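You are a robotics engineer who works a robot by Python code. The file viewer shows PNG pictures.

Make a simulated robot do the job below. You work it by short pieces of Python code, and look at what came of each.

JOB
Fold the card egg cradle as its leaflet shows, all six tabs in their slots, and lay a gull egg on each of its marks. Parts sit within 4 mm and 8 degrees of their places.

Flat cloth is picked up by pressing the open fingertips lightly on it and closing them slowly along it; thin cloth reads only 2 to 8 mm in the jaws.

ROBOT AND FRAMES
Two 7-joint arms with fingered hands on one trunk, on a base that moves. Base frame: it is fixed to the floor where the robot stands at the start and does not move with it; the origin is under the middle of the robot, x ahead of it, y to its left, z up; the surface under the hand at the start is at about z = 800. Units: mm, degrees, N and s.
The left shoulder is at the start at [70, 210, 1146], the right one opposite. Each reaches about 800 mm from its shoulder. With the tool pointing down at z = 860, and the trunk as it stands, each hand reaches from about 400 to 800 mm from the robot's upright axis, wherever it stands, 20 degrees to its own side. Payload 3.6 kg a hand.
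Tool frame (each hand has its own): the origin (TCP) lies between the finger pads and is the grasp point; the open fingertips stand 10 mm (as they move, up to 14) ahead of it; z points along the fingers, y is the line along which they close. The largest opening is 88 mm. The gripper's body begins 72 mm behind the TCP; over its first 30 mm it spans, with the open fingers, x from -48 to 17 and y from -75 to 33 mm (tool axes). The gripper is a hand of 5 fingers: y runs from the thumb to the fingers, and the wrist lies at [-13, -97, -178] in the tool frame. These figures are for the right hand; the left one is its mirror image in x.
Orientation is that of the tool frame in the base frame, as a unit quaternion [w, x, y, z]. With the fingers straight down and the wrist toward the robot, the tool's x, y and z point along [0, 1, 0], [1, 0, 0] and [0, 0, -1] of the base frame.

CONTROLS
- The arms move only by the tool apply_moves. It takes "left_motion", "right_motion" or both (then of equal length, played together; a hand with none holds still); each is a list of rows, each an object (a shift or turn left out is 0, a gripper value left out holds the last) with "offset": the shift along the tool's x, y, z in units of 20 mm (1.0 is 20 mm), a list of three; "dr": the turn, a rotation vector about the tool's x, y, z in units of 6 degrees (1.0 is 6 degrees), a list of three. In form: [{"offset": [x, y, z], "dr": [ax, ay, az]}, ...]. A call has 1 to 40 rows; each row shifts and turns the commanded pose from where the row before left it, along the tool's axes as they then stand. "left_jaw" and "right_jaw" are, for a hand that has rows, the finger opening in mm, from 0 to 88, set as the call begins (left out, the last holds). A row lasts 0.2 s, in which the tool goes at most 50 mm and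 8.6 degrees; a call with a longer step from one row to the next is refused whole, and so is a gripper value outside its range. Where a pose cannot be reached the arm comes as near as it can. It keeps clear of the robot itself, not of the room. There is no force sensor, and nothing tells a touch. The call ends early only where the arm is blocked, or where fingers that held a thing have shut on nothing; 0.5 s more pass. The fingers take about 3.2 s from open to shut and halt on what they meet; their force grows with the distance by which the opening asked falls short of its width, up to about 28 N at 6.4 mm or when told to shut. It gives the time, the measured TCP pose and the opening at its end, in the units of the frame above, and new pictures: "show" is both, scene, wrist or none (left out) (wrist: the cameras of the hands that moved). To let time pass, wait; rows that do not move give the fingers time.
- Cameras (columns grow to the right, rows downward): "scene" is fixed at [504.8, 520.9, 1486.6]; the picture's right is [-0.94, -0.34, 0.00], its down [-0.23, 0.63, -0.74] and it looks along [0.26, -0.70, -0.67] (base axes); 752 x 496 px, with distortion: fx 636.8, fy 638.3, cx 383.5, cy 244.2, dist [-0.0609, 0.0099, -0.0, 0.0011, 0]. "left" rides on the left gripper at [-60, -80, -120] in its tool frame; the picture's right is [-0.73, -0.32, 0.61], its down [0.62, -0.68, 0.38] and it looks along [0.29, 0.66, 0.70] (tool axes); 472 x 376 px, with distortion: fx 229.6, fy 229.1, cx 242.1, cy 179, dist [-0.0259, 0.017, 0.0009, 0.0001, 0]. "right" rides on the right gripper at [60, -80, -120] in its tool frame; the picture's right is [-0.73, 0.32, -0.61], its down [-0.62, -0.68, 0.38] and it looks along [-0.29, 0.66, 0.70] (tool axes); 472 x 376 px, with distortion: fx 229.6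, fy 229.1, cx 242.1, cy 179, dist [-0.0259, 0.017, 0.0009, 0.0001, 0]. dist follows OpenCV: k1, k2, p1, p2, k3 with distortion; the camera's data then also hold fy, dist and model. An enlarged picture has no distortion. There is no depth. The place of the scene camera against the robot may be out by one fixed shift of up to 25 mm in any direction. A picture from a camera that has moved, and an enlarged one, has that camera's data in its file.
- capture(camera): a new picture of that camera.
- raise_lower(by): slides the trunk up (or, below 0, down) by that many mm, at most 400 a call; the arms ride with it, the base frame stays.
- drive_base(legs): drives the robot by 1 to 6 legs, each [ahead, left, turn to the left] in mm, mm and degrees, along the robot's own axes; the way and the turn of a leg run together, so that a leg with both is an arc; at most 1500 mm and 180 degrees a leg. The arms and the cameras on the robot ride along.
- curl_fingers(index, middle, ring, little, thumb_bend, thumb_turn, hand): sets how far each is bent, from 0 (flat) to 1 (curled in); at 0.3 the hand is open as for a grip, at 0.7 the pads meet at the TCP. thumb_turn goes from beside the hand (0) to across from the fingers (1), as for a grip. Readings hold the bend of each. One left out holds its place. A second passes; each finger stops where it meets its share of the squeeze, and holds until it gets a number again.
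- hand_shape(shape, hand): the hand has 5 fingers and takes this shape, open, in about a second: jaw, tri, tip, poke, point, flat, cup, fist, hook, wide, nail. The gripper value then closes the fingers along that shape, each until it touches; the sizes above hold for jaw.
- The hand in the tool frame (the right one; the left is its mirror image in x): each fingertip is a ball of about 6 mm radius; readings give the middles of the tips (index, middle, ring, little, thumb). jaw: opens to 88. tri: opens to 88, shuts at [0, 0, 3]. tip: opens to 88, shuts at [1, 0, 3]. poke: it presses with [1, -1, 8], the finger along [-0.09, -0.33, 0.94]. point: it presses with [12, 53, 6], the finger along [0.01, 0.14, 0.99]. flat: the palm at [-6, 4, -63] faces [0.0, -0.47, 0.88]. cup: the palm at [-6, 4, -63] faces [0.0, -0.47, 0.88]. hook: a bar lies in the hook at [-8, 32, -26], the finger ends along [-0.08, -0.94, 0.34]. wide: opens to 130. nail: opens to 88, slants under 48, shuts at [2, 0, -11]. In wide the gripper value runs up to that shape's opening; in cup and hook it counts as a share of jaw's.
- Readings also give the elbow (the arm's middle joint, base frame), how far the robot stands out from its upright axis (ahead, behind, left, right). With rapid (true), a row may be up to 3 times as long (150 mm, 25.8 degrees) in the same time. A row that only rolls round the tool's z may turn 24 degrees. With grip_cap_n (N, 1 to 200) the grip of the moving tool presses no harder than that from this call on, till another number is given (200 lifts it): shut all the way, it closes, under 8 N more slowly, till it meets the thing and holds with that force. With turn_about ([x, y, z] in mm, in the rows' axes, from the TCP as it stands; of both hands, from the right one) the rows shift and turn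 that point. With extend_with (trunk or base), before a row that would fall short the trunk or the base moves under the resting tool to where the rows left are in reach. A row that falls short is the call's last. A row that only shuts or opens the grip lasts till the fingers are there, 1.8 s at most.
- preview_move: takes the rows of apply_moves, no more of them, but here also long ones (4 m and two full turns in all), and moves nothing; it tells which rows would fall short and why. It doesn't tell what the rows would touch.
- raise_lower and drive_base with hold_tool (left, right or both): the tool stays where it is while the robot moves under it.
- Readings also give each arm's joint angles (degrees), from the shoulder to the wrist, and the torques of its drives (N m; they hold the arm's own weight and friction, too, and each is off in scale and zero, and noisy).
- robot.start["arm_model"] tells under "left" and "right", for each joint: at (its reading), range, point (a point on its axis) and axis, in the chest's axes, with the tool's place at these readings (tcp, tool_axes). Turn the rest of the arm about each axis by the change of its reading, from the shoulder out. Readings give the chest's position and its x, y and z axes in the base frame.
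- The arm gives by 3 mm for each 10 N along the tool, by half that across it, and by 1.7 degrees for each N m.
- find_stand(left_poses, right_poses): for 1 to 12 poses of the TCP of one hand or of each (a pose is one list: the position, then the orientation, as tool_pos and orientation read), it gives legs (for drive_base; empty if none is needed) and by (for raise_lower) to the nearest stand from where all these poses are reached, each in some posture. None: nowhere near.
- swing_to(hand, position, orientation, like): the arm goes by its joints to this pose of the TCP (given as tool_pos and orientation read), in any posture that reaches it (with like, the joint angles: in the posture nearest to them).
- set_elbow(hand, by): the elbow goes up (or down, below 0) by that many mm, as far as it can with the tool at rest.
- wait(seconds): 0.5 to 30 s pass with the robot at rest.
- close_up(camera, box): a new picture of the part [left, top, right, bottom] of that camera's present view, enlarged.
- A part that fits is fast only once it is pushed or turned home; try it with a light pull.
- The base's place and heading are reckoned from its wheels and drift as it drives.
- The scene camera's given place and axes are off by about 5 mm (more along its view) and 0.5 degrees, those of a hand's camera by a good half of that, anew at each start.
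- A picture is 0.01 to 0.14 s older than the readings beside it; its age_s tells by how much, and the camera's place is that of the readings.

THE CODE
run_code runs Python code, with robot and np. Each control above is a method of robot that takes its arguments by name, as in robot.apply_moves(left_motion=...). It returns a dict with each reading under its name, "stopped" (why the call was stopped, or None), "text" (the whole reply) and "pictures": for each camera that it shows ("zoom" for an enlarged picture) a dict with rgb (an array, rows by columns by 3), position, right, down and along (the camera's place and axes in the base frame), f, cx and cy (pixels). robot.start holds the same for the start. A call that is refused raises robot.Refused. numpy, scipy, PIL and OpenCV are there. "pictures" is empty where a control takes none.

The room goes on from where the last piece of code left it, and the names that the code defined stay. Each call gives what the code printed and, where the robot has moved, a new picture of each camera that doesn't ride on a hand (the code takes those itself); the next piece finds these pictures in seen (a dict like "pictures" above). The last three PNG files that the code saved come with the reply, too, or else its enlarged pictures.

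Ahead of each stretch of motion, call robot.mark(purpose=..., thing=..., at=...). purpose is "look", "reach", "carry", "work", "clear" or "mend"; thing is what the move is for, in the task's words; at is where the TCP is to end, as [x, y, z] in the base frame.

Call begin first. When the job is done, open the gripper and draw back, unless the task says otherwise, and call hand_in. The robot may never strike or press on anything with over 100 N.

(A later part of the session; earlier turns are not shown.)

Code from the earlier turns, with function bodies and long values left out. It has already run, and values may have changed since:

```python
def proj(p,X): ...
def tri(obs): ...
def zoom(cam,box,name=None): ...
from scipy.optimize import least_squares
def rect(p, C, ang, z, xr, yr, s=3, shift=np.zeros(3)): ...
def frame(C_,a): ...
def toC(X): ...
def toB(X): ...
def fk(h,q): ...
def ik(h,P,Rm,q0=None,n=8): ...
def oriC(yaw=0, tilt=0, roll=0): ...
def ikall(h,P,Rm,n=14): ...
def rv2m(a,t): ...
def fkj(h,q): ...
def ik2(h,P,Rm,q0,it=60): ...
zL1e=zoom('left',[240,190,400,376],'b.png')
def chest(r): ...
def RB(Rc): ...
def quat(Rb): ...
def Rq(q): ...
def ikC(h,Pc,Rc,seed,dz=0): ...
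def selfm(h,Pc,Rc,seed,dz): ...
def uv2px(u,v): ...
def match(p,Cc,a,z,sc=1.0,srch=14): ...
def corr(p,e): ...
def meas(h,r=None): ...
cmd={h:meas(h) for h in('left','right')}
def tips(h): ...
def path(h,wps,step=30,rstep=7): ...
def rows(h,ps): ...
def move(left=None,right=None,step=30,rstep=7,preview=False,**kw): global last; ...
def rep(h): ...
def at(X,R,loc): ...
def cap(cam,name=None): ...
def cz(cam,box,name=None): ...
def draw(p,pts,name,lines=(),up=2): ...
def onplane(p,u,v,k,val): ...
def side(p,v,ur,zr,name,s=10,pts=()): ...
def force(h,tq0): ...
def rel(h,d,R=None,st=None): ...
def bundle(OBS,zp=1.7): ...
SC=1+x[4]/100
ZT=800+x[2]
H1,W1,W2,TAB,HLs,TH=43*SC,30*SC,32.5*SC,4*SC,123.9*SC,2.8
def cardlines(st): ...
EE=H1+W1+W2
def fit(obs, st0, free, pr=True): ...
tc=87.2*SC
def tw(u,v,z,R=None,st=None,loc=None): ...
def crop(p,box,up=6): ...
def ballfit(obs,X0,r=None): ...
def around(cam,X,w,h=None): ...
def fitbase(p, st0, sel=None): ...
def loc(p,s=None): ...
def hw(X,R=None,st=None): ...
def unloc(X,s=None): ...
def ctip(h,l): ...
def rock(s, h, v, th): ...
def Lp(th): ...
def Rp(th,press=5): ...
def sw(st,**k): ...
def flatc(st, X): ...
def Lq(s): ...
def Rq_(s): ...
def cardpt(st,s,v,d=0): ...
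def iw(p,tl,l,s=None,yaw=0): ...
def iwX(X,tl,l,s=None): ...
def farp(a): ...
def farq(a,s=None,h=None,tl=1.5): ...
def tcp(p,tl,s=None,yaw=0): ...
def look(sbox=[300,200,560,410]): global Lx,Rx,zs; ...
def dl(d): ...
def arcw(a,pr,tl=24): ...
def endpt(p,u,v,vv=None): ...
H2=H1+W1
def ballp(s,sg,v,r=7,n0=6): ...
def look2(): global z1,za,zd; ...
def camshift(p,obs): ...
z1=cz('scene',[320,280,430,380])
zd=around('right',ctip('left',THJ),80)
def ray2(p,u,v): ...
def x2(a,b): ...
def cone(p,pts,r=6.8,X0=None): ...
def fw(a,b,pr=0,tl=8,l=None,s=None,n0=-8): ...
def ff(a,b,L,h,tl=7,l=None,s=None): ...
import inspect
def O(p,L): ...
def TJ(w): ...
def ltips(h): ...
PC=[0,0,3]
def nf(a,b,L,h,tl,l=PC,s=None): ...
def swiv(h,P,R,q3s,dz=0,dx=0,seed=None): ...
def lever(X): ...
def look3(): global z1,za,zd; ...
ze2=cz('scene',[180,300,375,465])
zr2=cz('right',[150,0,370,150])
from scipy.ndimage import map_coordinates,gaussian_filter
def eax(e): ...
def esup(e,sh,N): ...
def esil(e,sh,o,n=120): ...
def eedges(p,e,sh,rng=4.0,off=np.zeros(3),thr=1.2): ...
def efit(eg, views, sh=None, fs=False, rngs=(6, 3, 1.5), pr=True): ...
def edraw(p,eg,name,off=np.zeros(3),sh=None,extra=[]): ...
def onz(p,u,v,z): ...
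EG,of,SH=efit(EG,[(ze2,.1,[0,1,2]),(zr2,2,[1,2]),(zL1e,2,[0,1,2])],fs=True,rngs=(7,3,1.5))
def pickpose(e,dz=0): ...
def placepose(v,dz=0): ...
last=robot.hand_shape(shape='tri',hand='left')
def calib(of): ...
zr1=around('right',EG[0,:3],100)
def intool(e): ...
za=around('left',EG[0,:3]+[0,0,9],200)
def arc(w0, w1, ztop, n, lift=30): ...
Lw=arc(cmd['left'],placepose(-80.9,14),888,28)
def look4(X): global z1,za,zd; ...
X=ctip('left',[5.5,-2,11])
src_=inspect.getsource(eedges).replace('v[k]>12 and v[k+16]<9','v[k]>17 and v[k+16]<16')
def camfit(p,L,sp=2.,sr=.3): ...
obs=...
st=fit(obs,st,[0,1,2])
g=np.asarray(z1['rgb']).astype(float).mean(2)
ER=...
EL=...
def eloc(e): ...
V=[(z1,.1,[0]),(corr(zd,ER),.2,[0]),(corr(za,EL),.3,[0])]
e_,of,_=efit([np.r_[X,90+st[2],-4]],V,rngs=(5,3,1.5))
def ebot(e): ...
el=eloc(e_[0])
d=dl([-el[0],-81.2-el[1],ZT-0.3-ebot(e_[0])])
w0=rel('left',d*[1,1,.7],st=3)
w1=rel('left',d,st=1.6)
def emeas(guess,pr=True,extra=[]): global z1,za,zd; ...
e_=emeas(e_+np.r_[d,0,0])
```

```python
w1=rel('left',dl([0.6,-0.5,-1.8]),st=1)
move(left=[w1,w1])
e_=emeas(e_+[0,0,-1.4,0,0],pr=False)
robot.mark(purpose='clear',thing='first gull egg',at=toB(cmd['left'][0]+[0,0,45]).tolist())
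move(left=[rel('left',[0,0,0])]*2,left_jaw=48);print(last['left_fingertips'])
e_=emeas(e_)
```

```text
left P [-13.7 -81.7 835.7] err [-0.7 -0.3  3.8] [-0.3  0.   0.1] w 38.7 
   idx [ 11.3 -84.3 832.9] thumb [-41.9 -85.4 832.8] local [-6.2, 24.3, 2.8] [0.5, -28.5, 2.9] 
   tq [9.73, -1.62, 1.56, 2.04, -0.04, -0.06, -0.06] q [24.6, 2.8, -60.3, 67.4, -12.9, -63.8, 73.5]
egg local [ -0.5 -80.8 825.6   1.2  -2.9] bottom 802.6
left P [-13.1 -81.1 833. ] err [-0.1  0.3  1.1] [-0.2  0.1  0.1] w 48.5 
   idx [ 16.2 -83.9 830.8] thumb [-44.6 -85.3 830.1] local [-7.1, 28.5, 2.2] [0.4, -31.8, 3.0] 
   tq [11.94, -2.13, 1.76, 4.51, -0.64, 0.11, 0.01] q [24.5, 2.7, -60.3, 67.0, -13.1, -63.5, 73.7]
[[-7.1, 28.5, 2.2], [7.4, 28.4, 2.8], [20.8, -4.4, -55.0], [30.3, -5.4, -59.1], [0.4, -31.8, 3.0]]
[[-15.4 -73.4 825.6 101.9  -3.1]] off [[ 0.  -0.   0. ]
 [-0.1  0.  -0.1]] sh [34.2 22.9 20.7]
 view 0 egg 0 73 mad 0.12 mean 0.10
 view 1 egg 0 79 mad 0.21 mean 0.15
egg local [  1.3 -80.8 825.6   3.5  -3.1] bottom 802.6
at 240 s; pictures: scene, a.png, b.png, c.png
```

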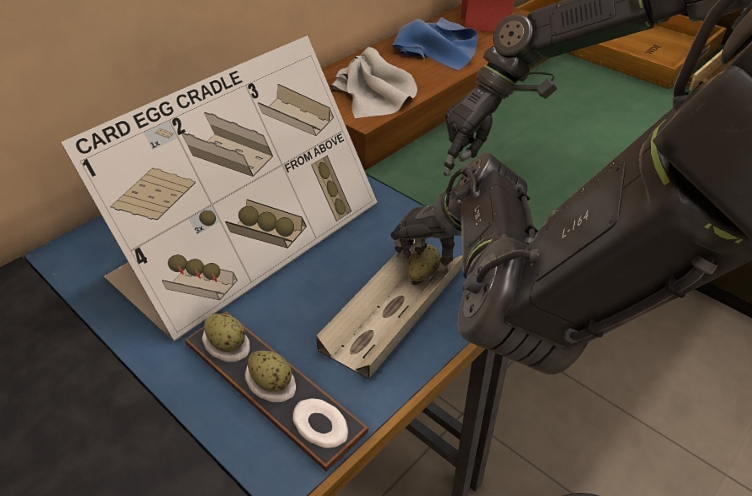

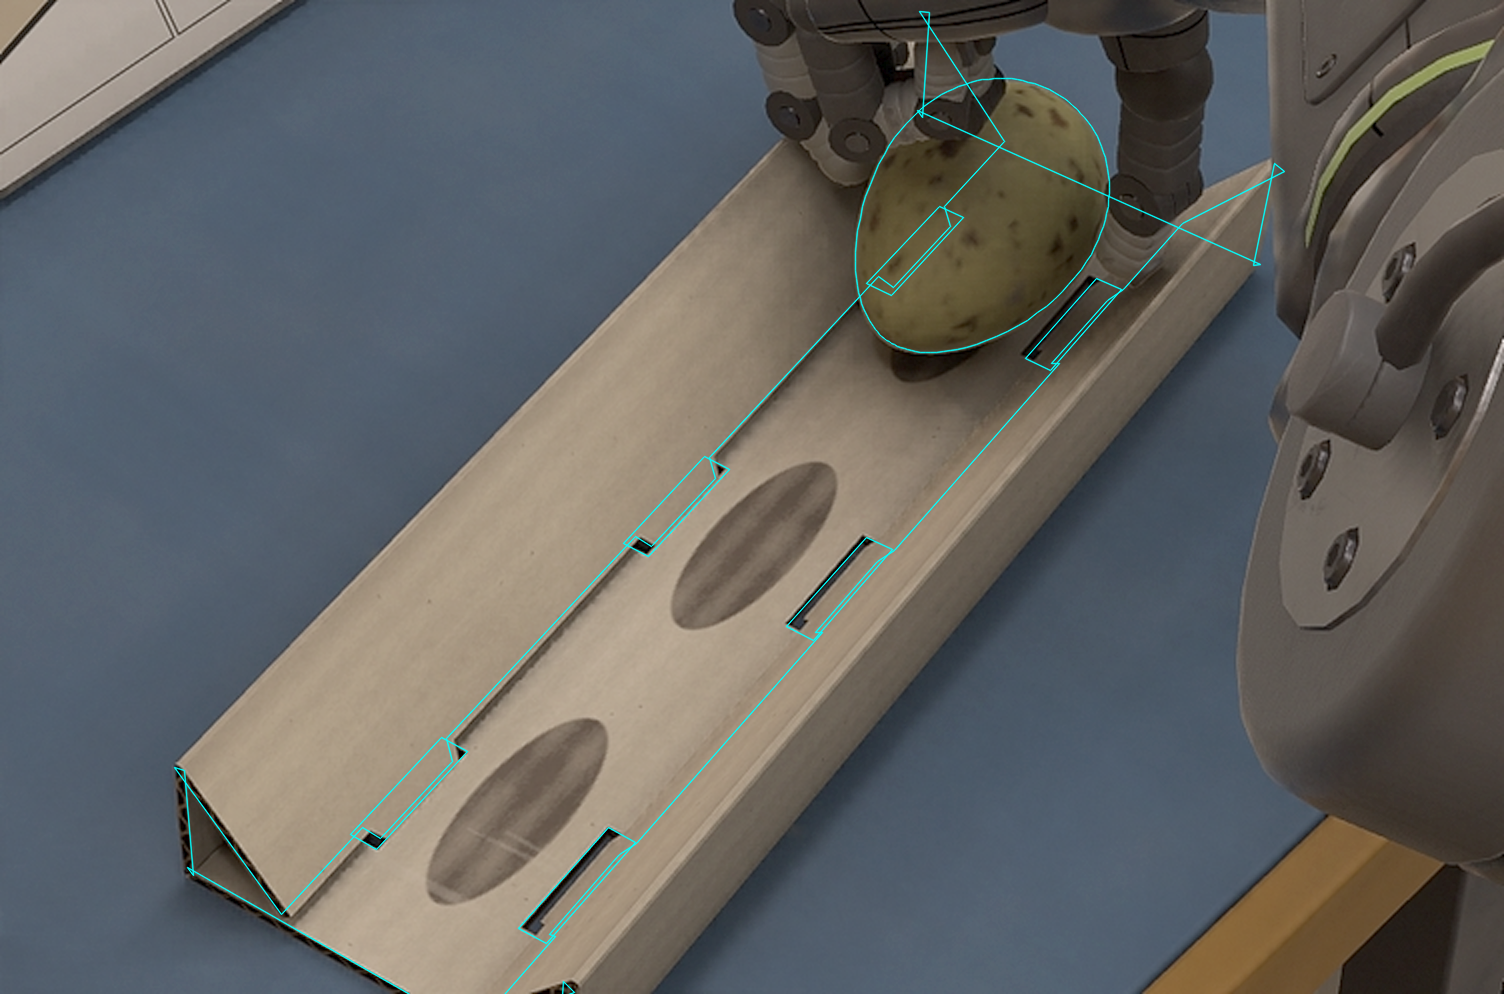

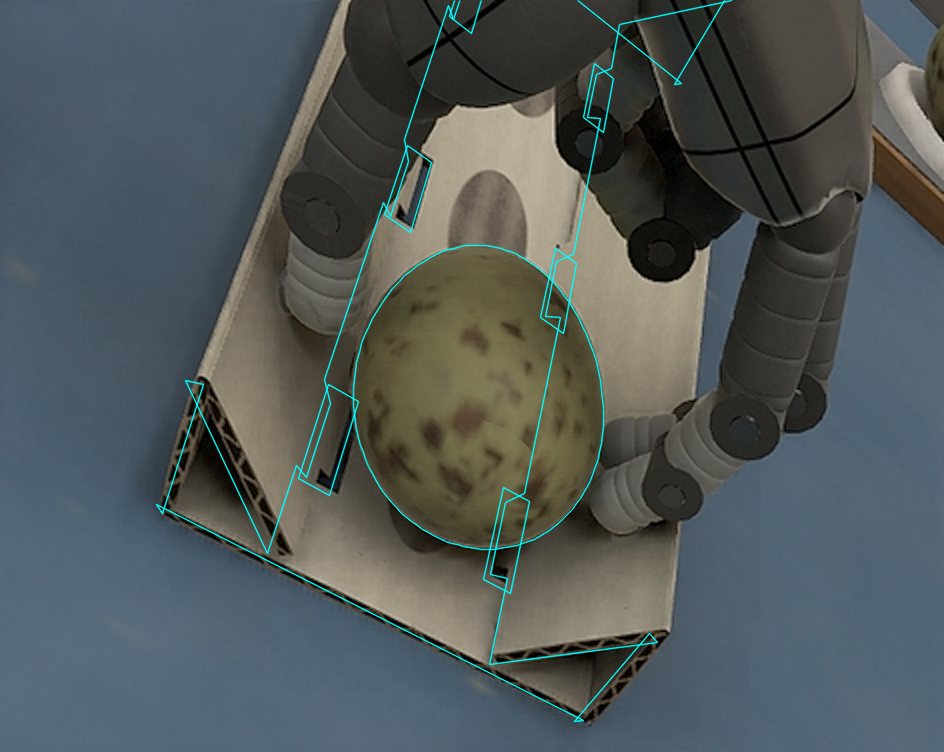

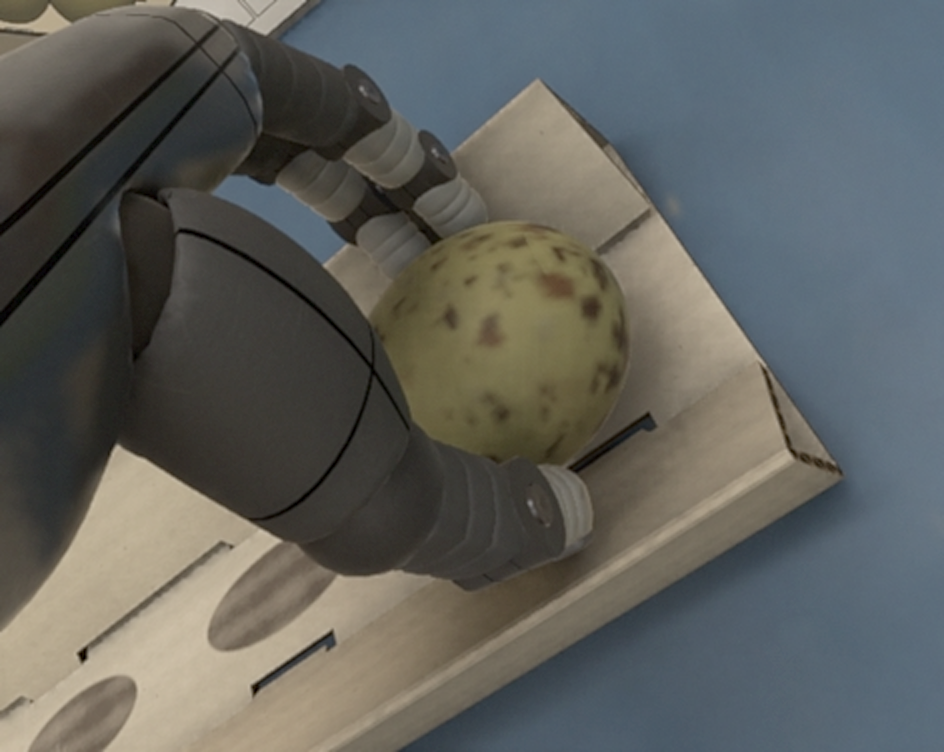

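```python
move(left=[rel('left',dl([-0.3,0,8]),st=2.7),rel('left',dl([-0.3,0,40]),st=11)])
e_=emeas(e_)
```

```text
left P [-13.2 -82.3 873.4] err [ 0.1 -0.9  1.5] [-0.2  0.1  0.1] w 48.7 
   idx [ 17.5 -85.5 870.1] thumb [-43.8 -87.1 869.9] local [-7.7, 29.9, 3.3] [-0.2, -31.0, 3.6] 
   tq [12.39, -2.15, 1.99, 4.72, -0.58, 0.1, -0.02] q [24.5, 4.7, -58.8, 76.6, -11.2, -70.8, 70.0]
[[-15.4 -73.3 825.7 101.4  -2.9]] off [[ 0.  -0.   0. ]
 [-0.1  0.  -0. ]] sh [34.2 22.9 20.7]
 view 0 egg 0 97 mad 0.14 mean 0.11
 view 1 egg 0 86 mad 0.20 mean 0.09
egg local [  1.3 -80.8 825.7   3.1  -2.9] bottom 802.6
at 242 s; pictures: scene, a.png, b.png, c.png
```

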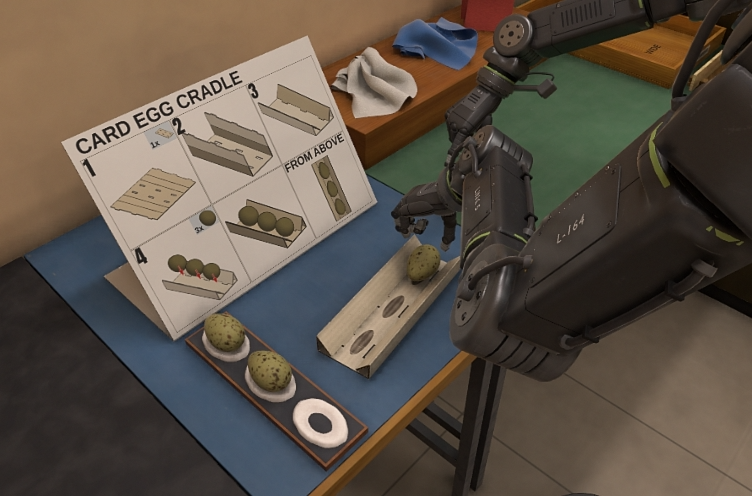

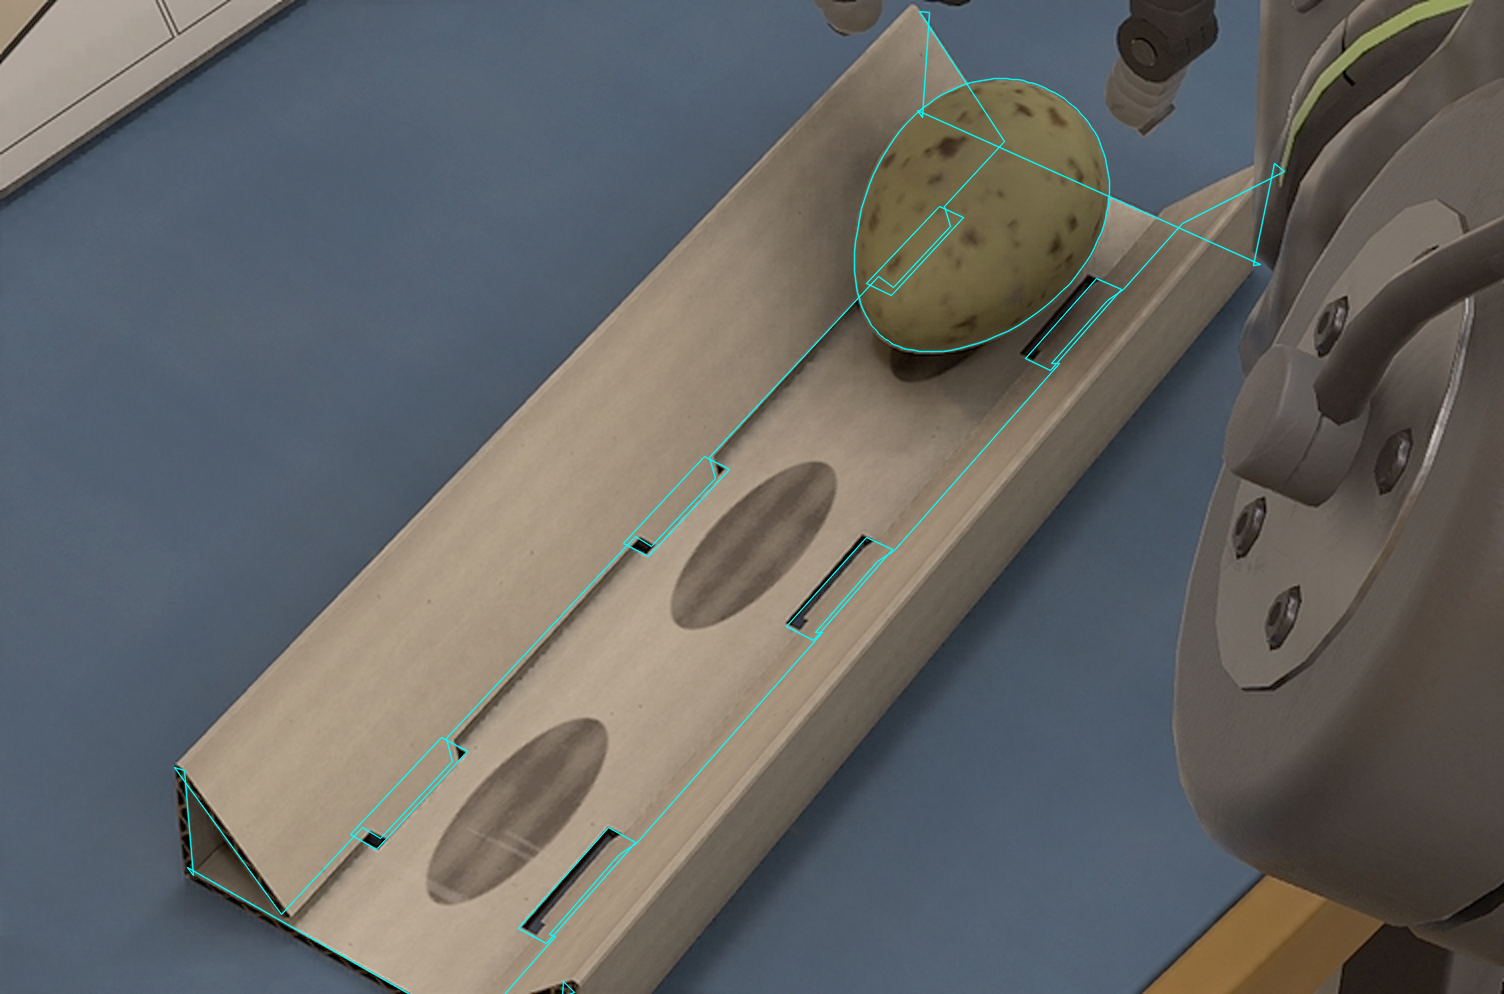

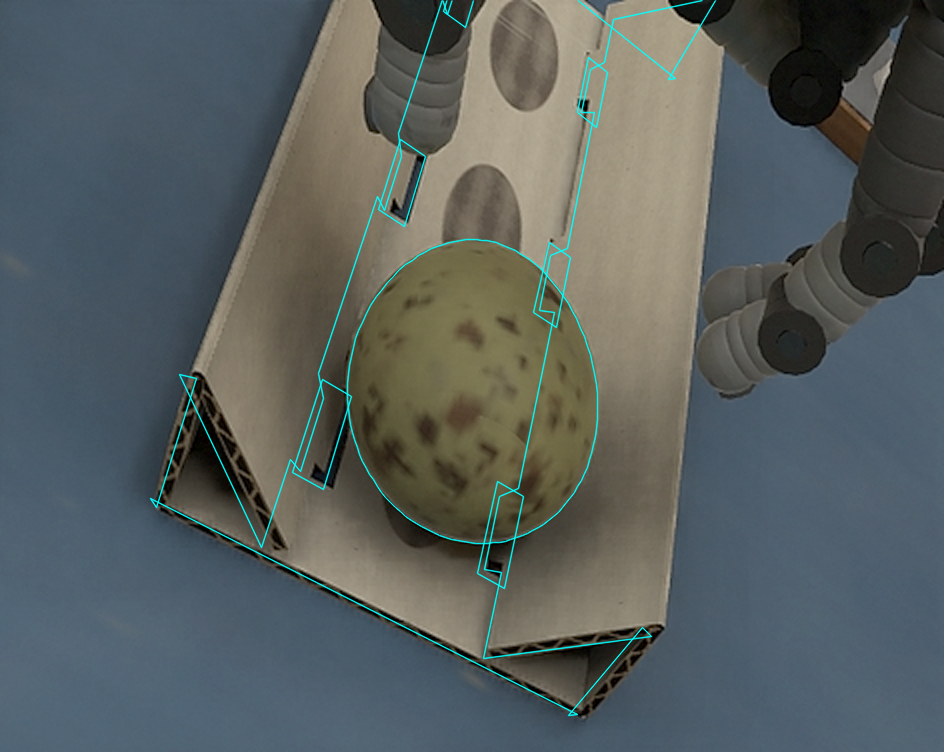

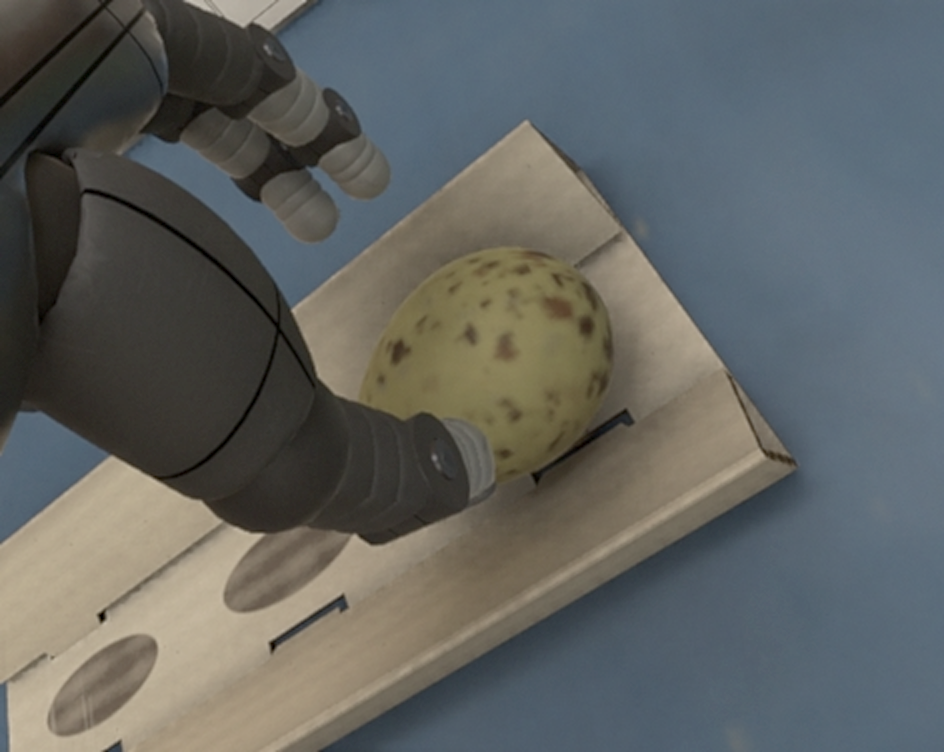

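```python
obs=O(z1,[(518,927,-16*SC,tc+14*SC),(607,828,-16*SC,tc-14*SC),(785,624,-16*SC,14*SC),(863,535,-16*SC,-14*SC),(1020,353,-16*SC,-tc+14*SC),(1089,275,-16*SC,-tc-14*SC),(377,848,16*SC,tc+14*SC),(647,554,16*SC,14*SC),(291,914,EE,HLs,2.8)])
st=fit(obs,st,[0,1,2]);YW=st[2];P1=e_[0].copy();print(eloc(P1))
def pickpose(e,dz=0):
    R=oriC(-90+e[3]);return (at(e[:3]-5.5*eax(e)+[0,-1.5,7.8+dz],R,PC),R)
Lw=arc(cmd['left'],pickpose(EG[1]),892,22)[2:]
move(left=Lw,rstep=8.5,step=45,preview=True)
```

```text
st [-27.6   6.4   8.7  86.1 144.   91.  137.7   0.    0. ] cam [-0. -0. -0.] res [ 0.3  0.1  0.2 -0.4 -0.1  0.  -0.  -0.2 -0.   0.3  0.2 -0.1 -0.2  0.2
 -0.3  0.1 -0.1 -0.1]
[  0.  -80.7 825.7   2.7  -2.9]
every row is in reach
left fingertips at the last pose, as now bent (base frame): [[803.0, 72.0, 844.0], [817.0, 66.0, 844.0], [843.0, 94.0, 893.0], [852.0, 91.0, 900.0], [833.0, 125.0, 844.0]]
at 242 s; pictures: scene
```

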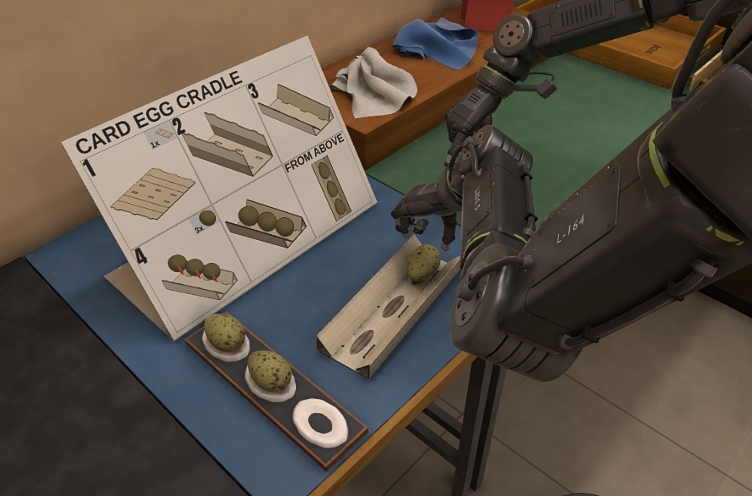

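```python
Lw=arc(cmd['left'],pickpose(EG[1],22),892,20)[1:-2]+[pickpose(EG[1])+(7,)]
robot.mark(purpose='reach',thing='second gull egg',at=toB(Lw[-1][0]).tolist())
move(left=Lw,rstep=8.5,step=45,left_jaw=64)
za=around('left',EG[1,:3],240)
e_,of,_=efit(EG[1:2],[(ze2,.1,[0]),(zr2,2,[0]),(zL1e,2,[0]),(za,3,[0])],rngs=(4,1.5));print(intool(e_[0]+np.r_[of[3],0,0]));edraw(za,EG[1:2],'c.png')
```

```text
left P [ -8.1 217.6 845.3] err [-0.5 -0.2 -0.6] [-0.2 -0.2 -0.1] w 64.3 
   idx [-15.3 179.9 842.9] thumb [ -8.4 256.4 841.9] local [-7.4, 37.7, 2.5] [-0.1, -38.8, 3.3] 
   tq [15.37, 3.06, 2.79, 0.7, 0.44, -0.14, 0.05] q [43.1, 36.4, -67.0, 42.4, 112.0, -62.5, -107.3]
[[ -1.7 219.2 834.4   0.5  -4.7]] off [[-0.  -0.  -0. ]
 [ 1.6  0.9  1.7]
 [-1.3  0.8 -1.6]
 [-0.6 -2.7  0. ]] sh [34.2 22.9 20.7]
 view 0 egg 0 78 mad 0.12 mean 0.01
 view 1 egg 0 109 mad 0.22 mean 0.06
 view 2 egg 0 118 mad 0.15 mean 0.02
 view 3 egg 0 52 mad 0.13 mean 0.03
[ 5.7  1.2 10.9 -0.3  4.8]
at 249 s; pictures: scene, c.png
```

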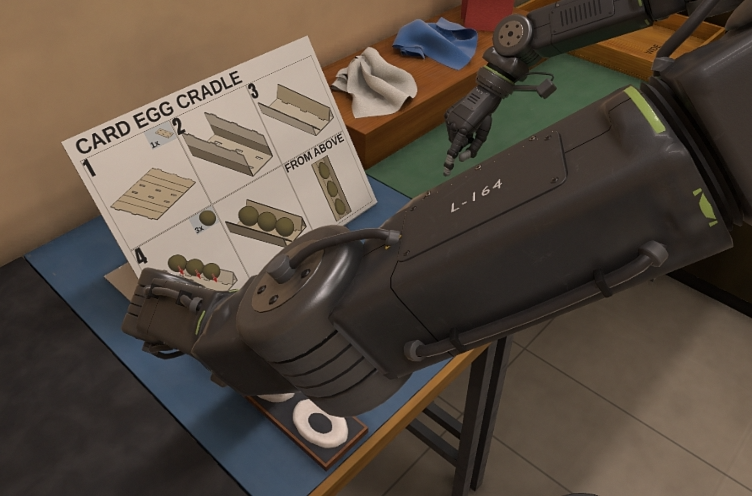

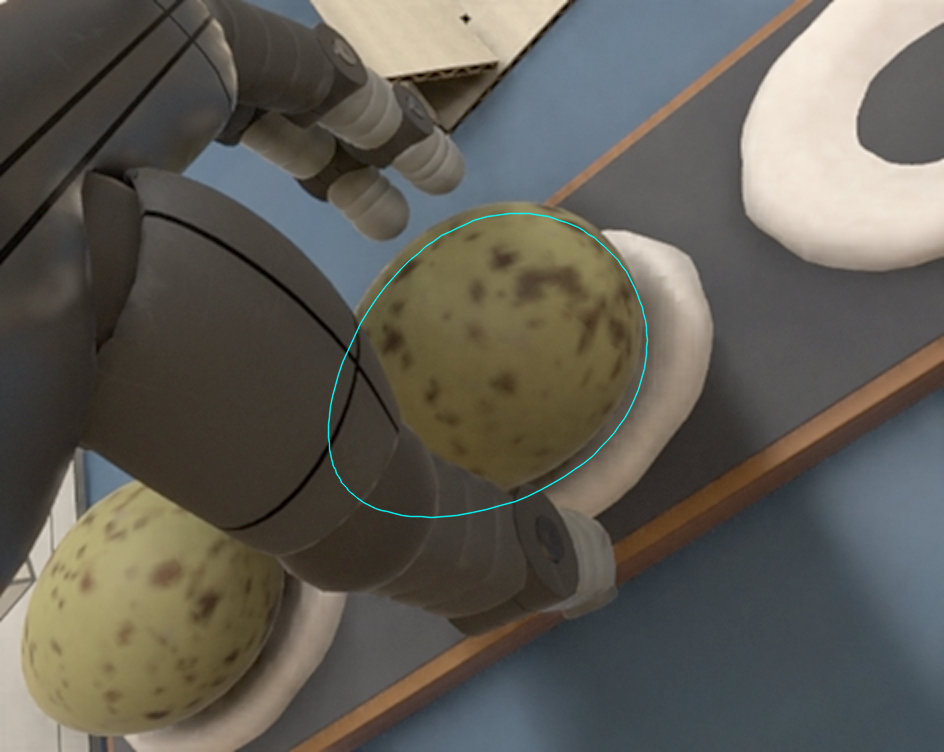

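```python
w=rel('left',[0,-2.5,0])
move(left=[w,w,w],left_jaw=0,grip_cap_n=6);print(last['time'],last['left_fingertips'])
robot.mark(purpose='carry',thing='second gull egg',at=toB(placepose(0)[0]).tolist())
if 34<last['left_gripper_width']<43:
    move(left=[rel('left',[0,0,9],st=3)]);print(last['left_fingertips'])
za=around('left',ctip('left',[6,-2,11]),240);edraw(za,[np.r_[meas('left')[0]+meas('left')[1]@[6,-2,11],0,-4]],'c.png')
def placepose(v,dz=0):
    R=oriC(st[2]);return (at(loc([1.3,v-7.5,832.3+dz]),R,PC),R)
Lw=arc(cmd['left'],placepose(0,10),890,24)
move(left=Lw,rstep=8.5,step=45,preview=True);print(np.array([w[0] for w in Lw])[:10])
```

```text
left P [ -7.4 216.4 845.9] err [ 0.1  1.1 -0. ] [-0.2 -0.2 -0.1] w 40.5 
   idx [-15.2 193.6 842.5] thumb [ -7.6 246.7 842.8] local [-7.9, 22.7, 3.5] [0.0, -30.3, 3.0] 
   tq [14.8, 3.82, 2.66, 1.11, 0.42, -0.1, 0.03] q [43.2, 36.1, -67.0, 42.3, 111.9, -62.5, -107.1]
250.4 [[-7.9, 22.7, 3.5], [8.0, 23.4, 3.3], [20.6, -5.9, -46.0], [30.1, -7.7, -51.9], [0.0, -30.3, 3.0]]
left P [ -7.8 215.9 853.8] err [-0.2  0.6 -1.1] [-0.2 -0.2 -0.1] w 37.8 
   idx [-14.  192.6 851. ] thumb [ -8.5 244.6 850.9] local [-6.3, 23.3, 2.9] [-0.6, -28.7, 2.8] 
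   tq [14.92, 3.66, 3.14, 1.2, 0.58, -0.16, 0.03] q [43.1, 38.0, -67.0, 45.9, 111.5, -62.2, -105.0]
[[-6.3, 23.3, 2.9], [8.0, 23.4, 3.3], [21.0, -6.5, -53.0], [30.3, -7.1, -57.8], [-0.6, -28.7, 2.8]]
every row is in reach
left fingertips at the last pose, as now bent (base frame): [[740.0, -110.0, 843.0], [744.0, -95.0, 843.0], [719.0, -76.0, 899.0], [721.0, -67.0, 904.0], [692.0, -91.0, 843.0]]
[[ -7.5 215.3 856.6]
 [ -7.5 215.3 861.4]
 [ -7.5 215.3 867.7]
 [ -7.6 214.4 875.1]
 [ -8.  209.3 882.1]
 [ -8.7 200.7 887.2]
 [ -9.8 188.2 889.9]
 [-11.  172.8 890. ]
 [-12.4 156.4 890. ]
 [-13.9 137.4 890. ]]
at 252 s; pictures: scene, c.png
```

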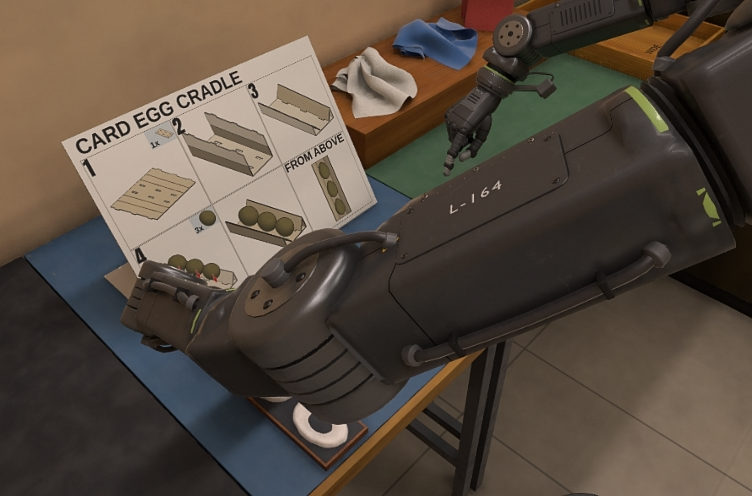

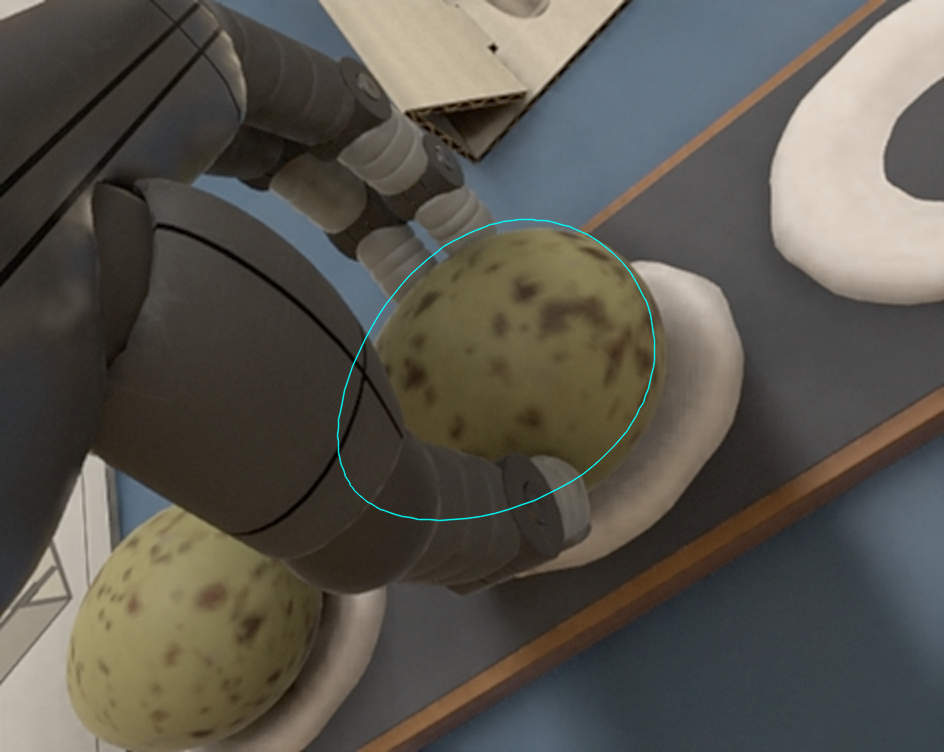

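```python
move(left=Lw,rstep=8.5,step=45)
X=ctip('left',[7.5,-2,10])
e_=emeas([P1,np.r_[X,90+st[2],-4]])
```

```text
left P [-25.7  -2.9 847.4] err [-0.5 -2.1  2.1] [-0.1  0.3 -0. ] w 37.6 
   idx [ -1.6  -7.  844.3] thumb [-54.8  -8.1 844.8] local [-7.7, 23.2, 3.0] [-0.8, -29.5, 2.8] 
   tq [10.37, -0.06, 2.4, 4.31, -0.66, 0.23, 0.06] q [21.2, 17.4, -59.1, 83.7, -7.8, -65.8, 71.4]
[[-15.1 -73.7 826.8 100.6  -6. ]
 [-30.2   3.9 836.7  98.4  -6. ]] off [[-0.  -0.  -0. ]
 [ 0.1  0.1  0. ]] sh [34.2 22.9 20.7]
 view 0 egg 0 7 mad 0.12 mean 0.12
 view 0 egg 1 55 mad 0.24 mean 0.16
 view 1 egg 0 98 mad 0.20 mean 0.12
 view 1 egg 1 94 mad 0.22 mean 0.21
egg local [  0.3 -81.1 826.8   1.9  -6. ] bottom 804.0
egg local [ -2.9  -2.1 836.7  -0.3  -6. ] bottom 813.9
at 258 s; pictures: scene, a.png, b.png, c.png
```

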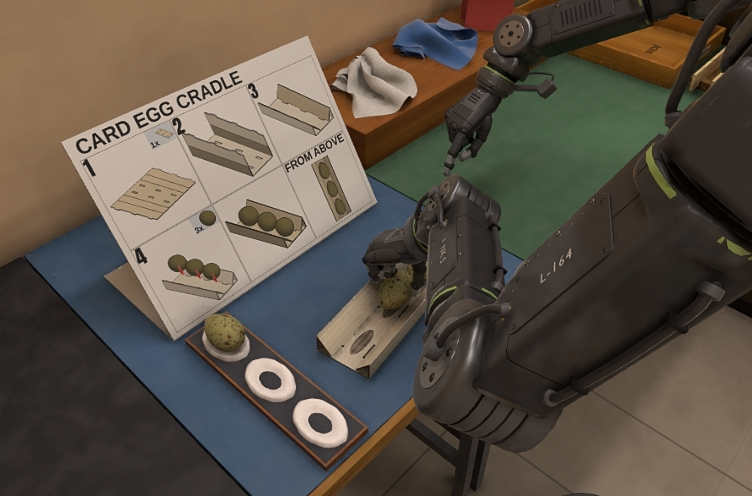

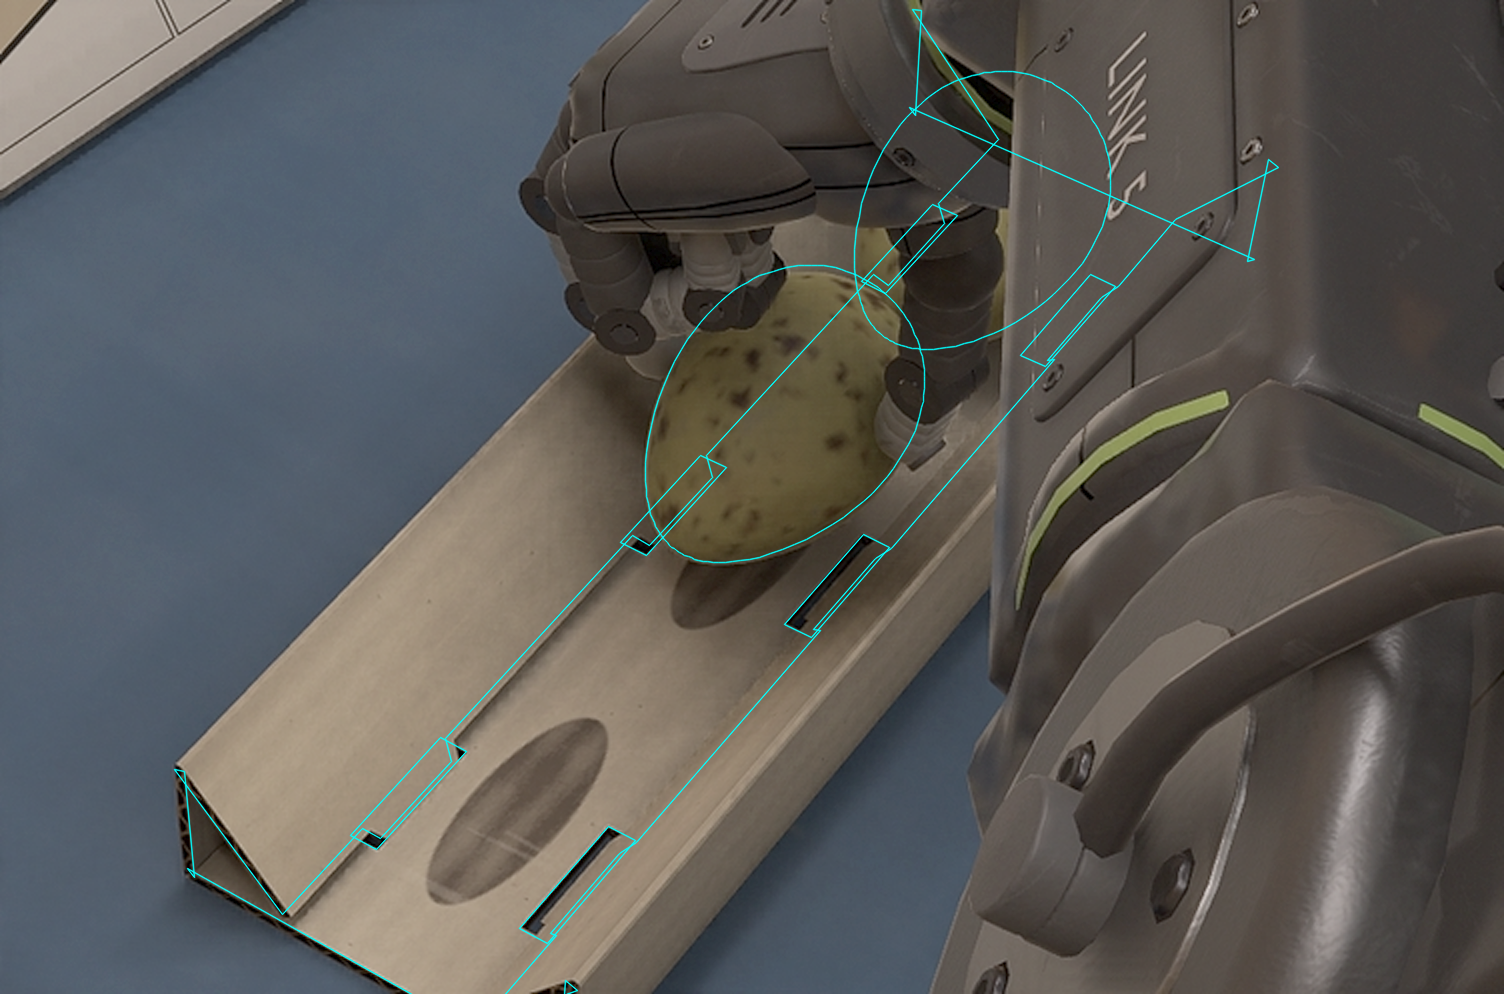

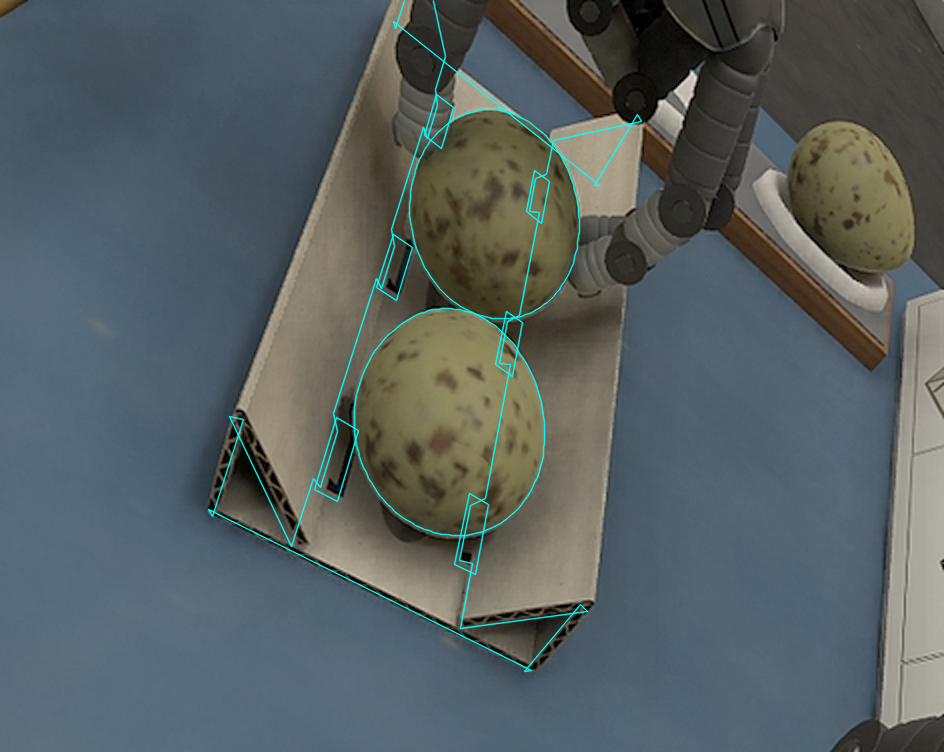

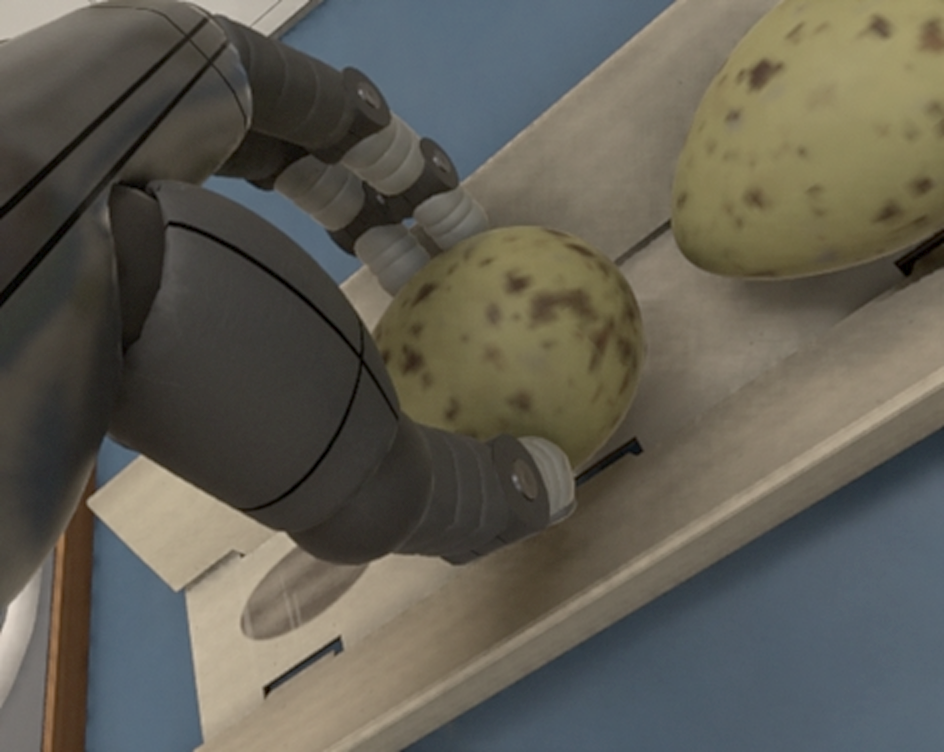

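```python
d=dl([2.5,2.1,-11.6])
w0=rel('left',d*[1,1,.65],st=3);w1=rel('left',d,st=1.5)
move(left=[w0,w1,w1])
e_=emeas(e_[1]+np.r_[d,0,0])
```

```text
left P [-22.9   2.2 836.3] err [0.2 0.6 2.6] [-0.1  0.3 -0. ] w 37.6 
   idx [  1.2  -1.9 833.2] thumb [-51.5  -2.5 833.3] local [-7.7, 23.2, 3.0] [-0.3, -29.0, 3.2] 
   tq [9.98, -0.2, 1.9, 2.64, -0.26, 0.08, -0.01] q [21.2, 17.0, -59.0, 81.0, -8.1, -63.4, 71.6]
[[-27.2   9.1 825.8  98.6  -2.6]] off [[-0.  -0.  -0. ]
 [ 0.2  0.1  0.1]] sh [34.2 22.9 20.7]
 view 0 egg 0 52 mad 0.19 mean 0.11
 view 1 egg 0 88 mad 0.18 mean 0.13
egg local [  0.8   2.6 825.8  -0.1  -2.6] bottom 802.8
at 260 s; pictures: scene, a.png, b.png, c.png
```

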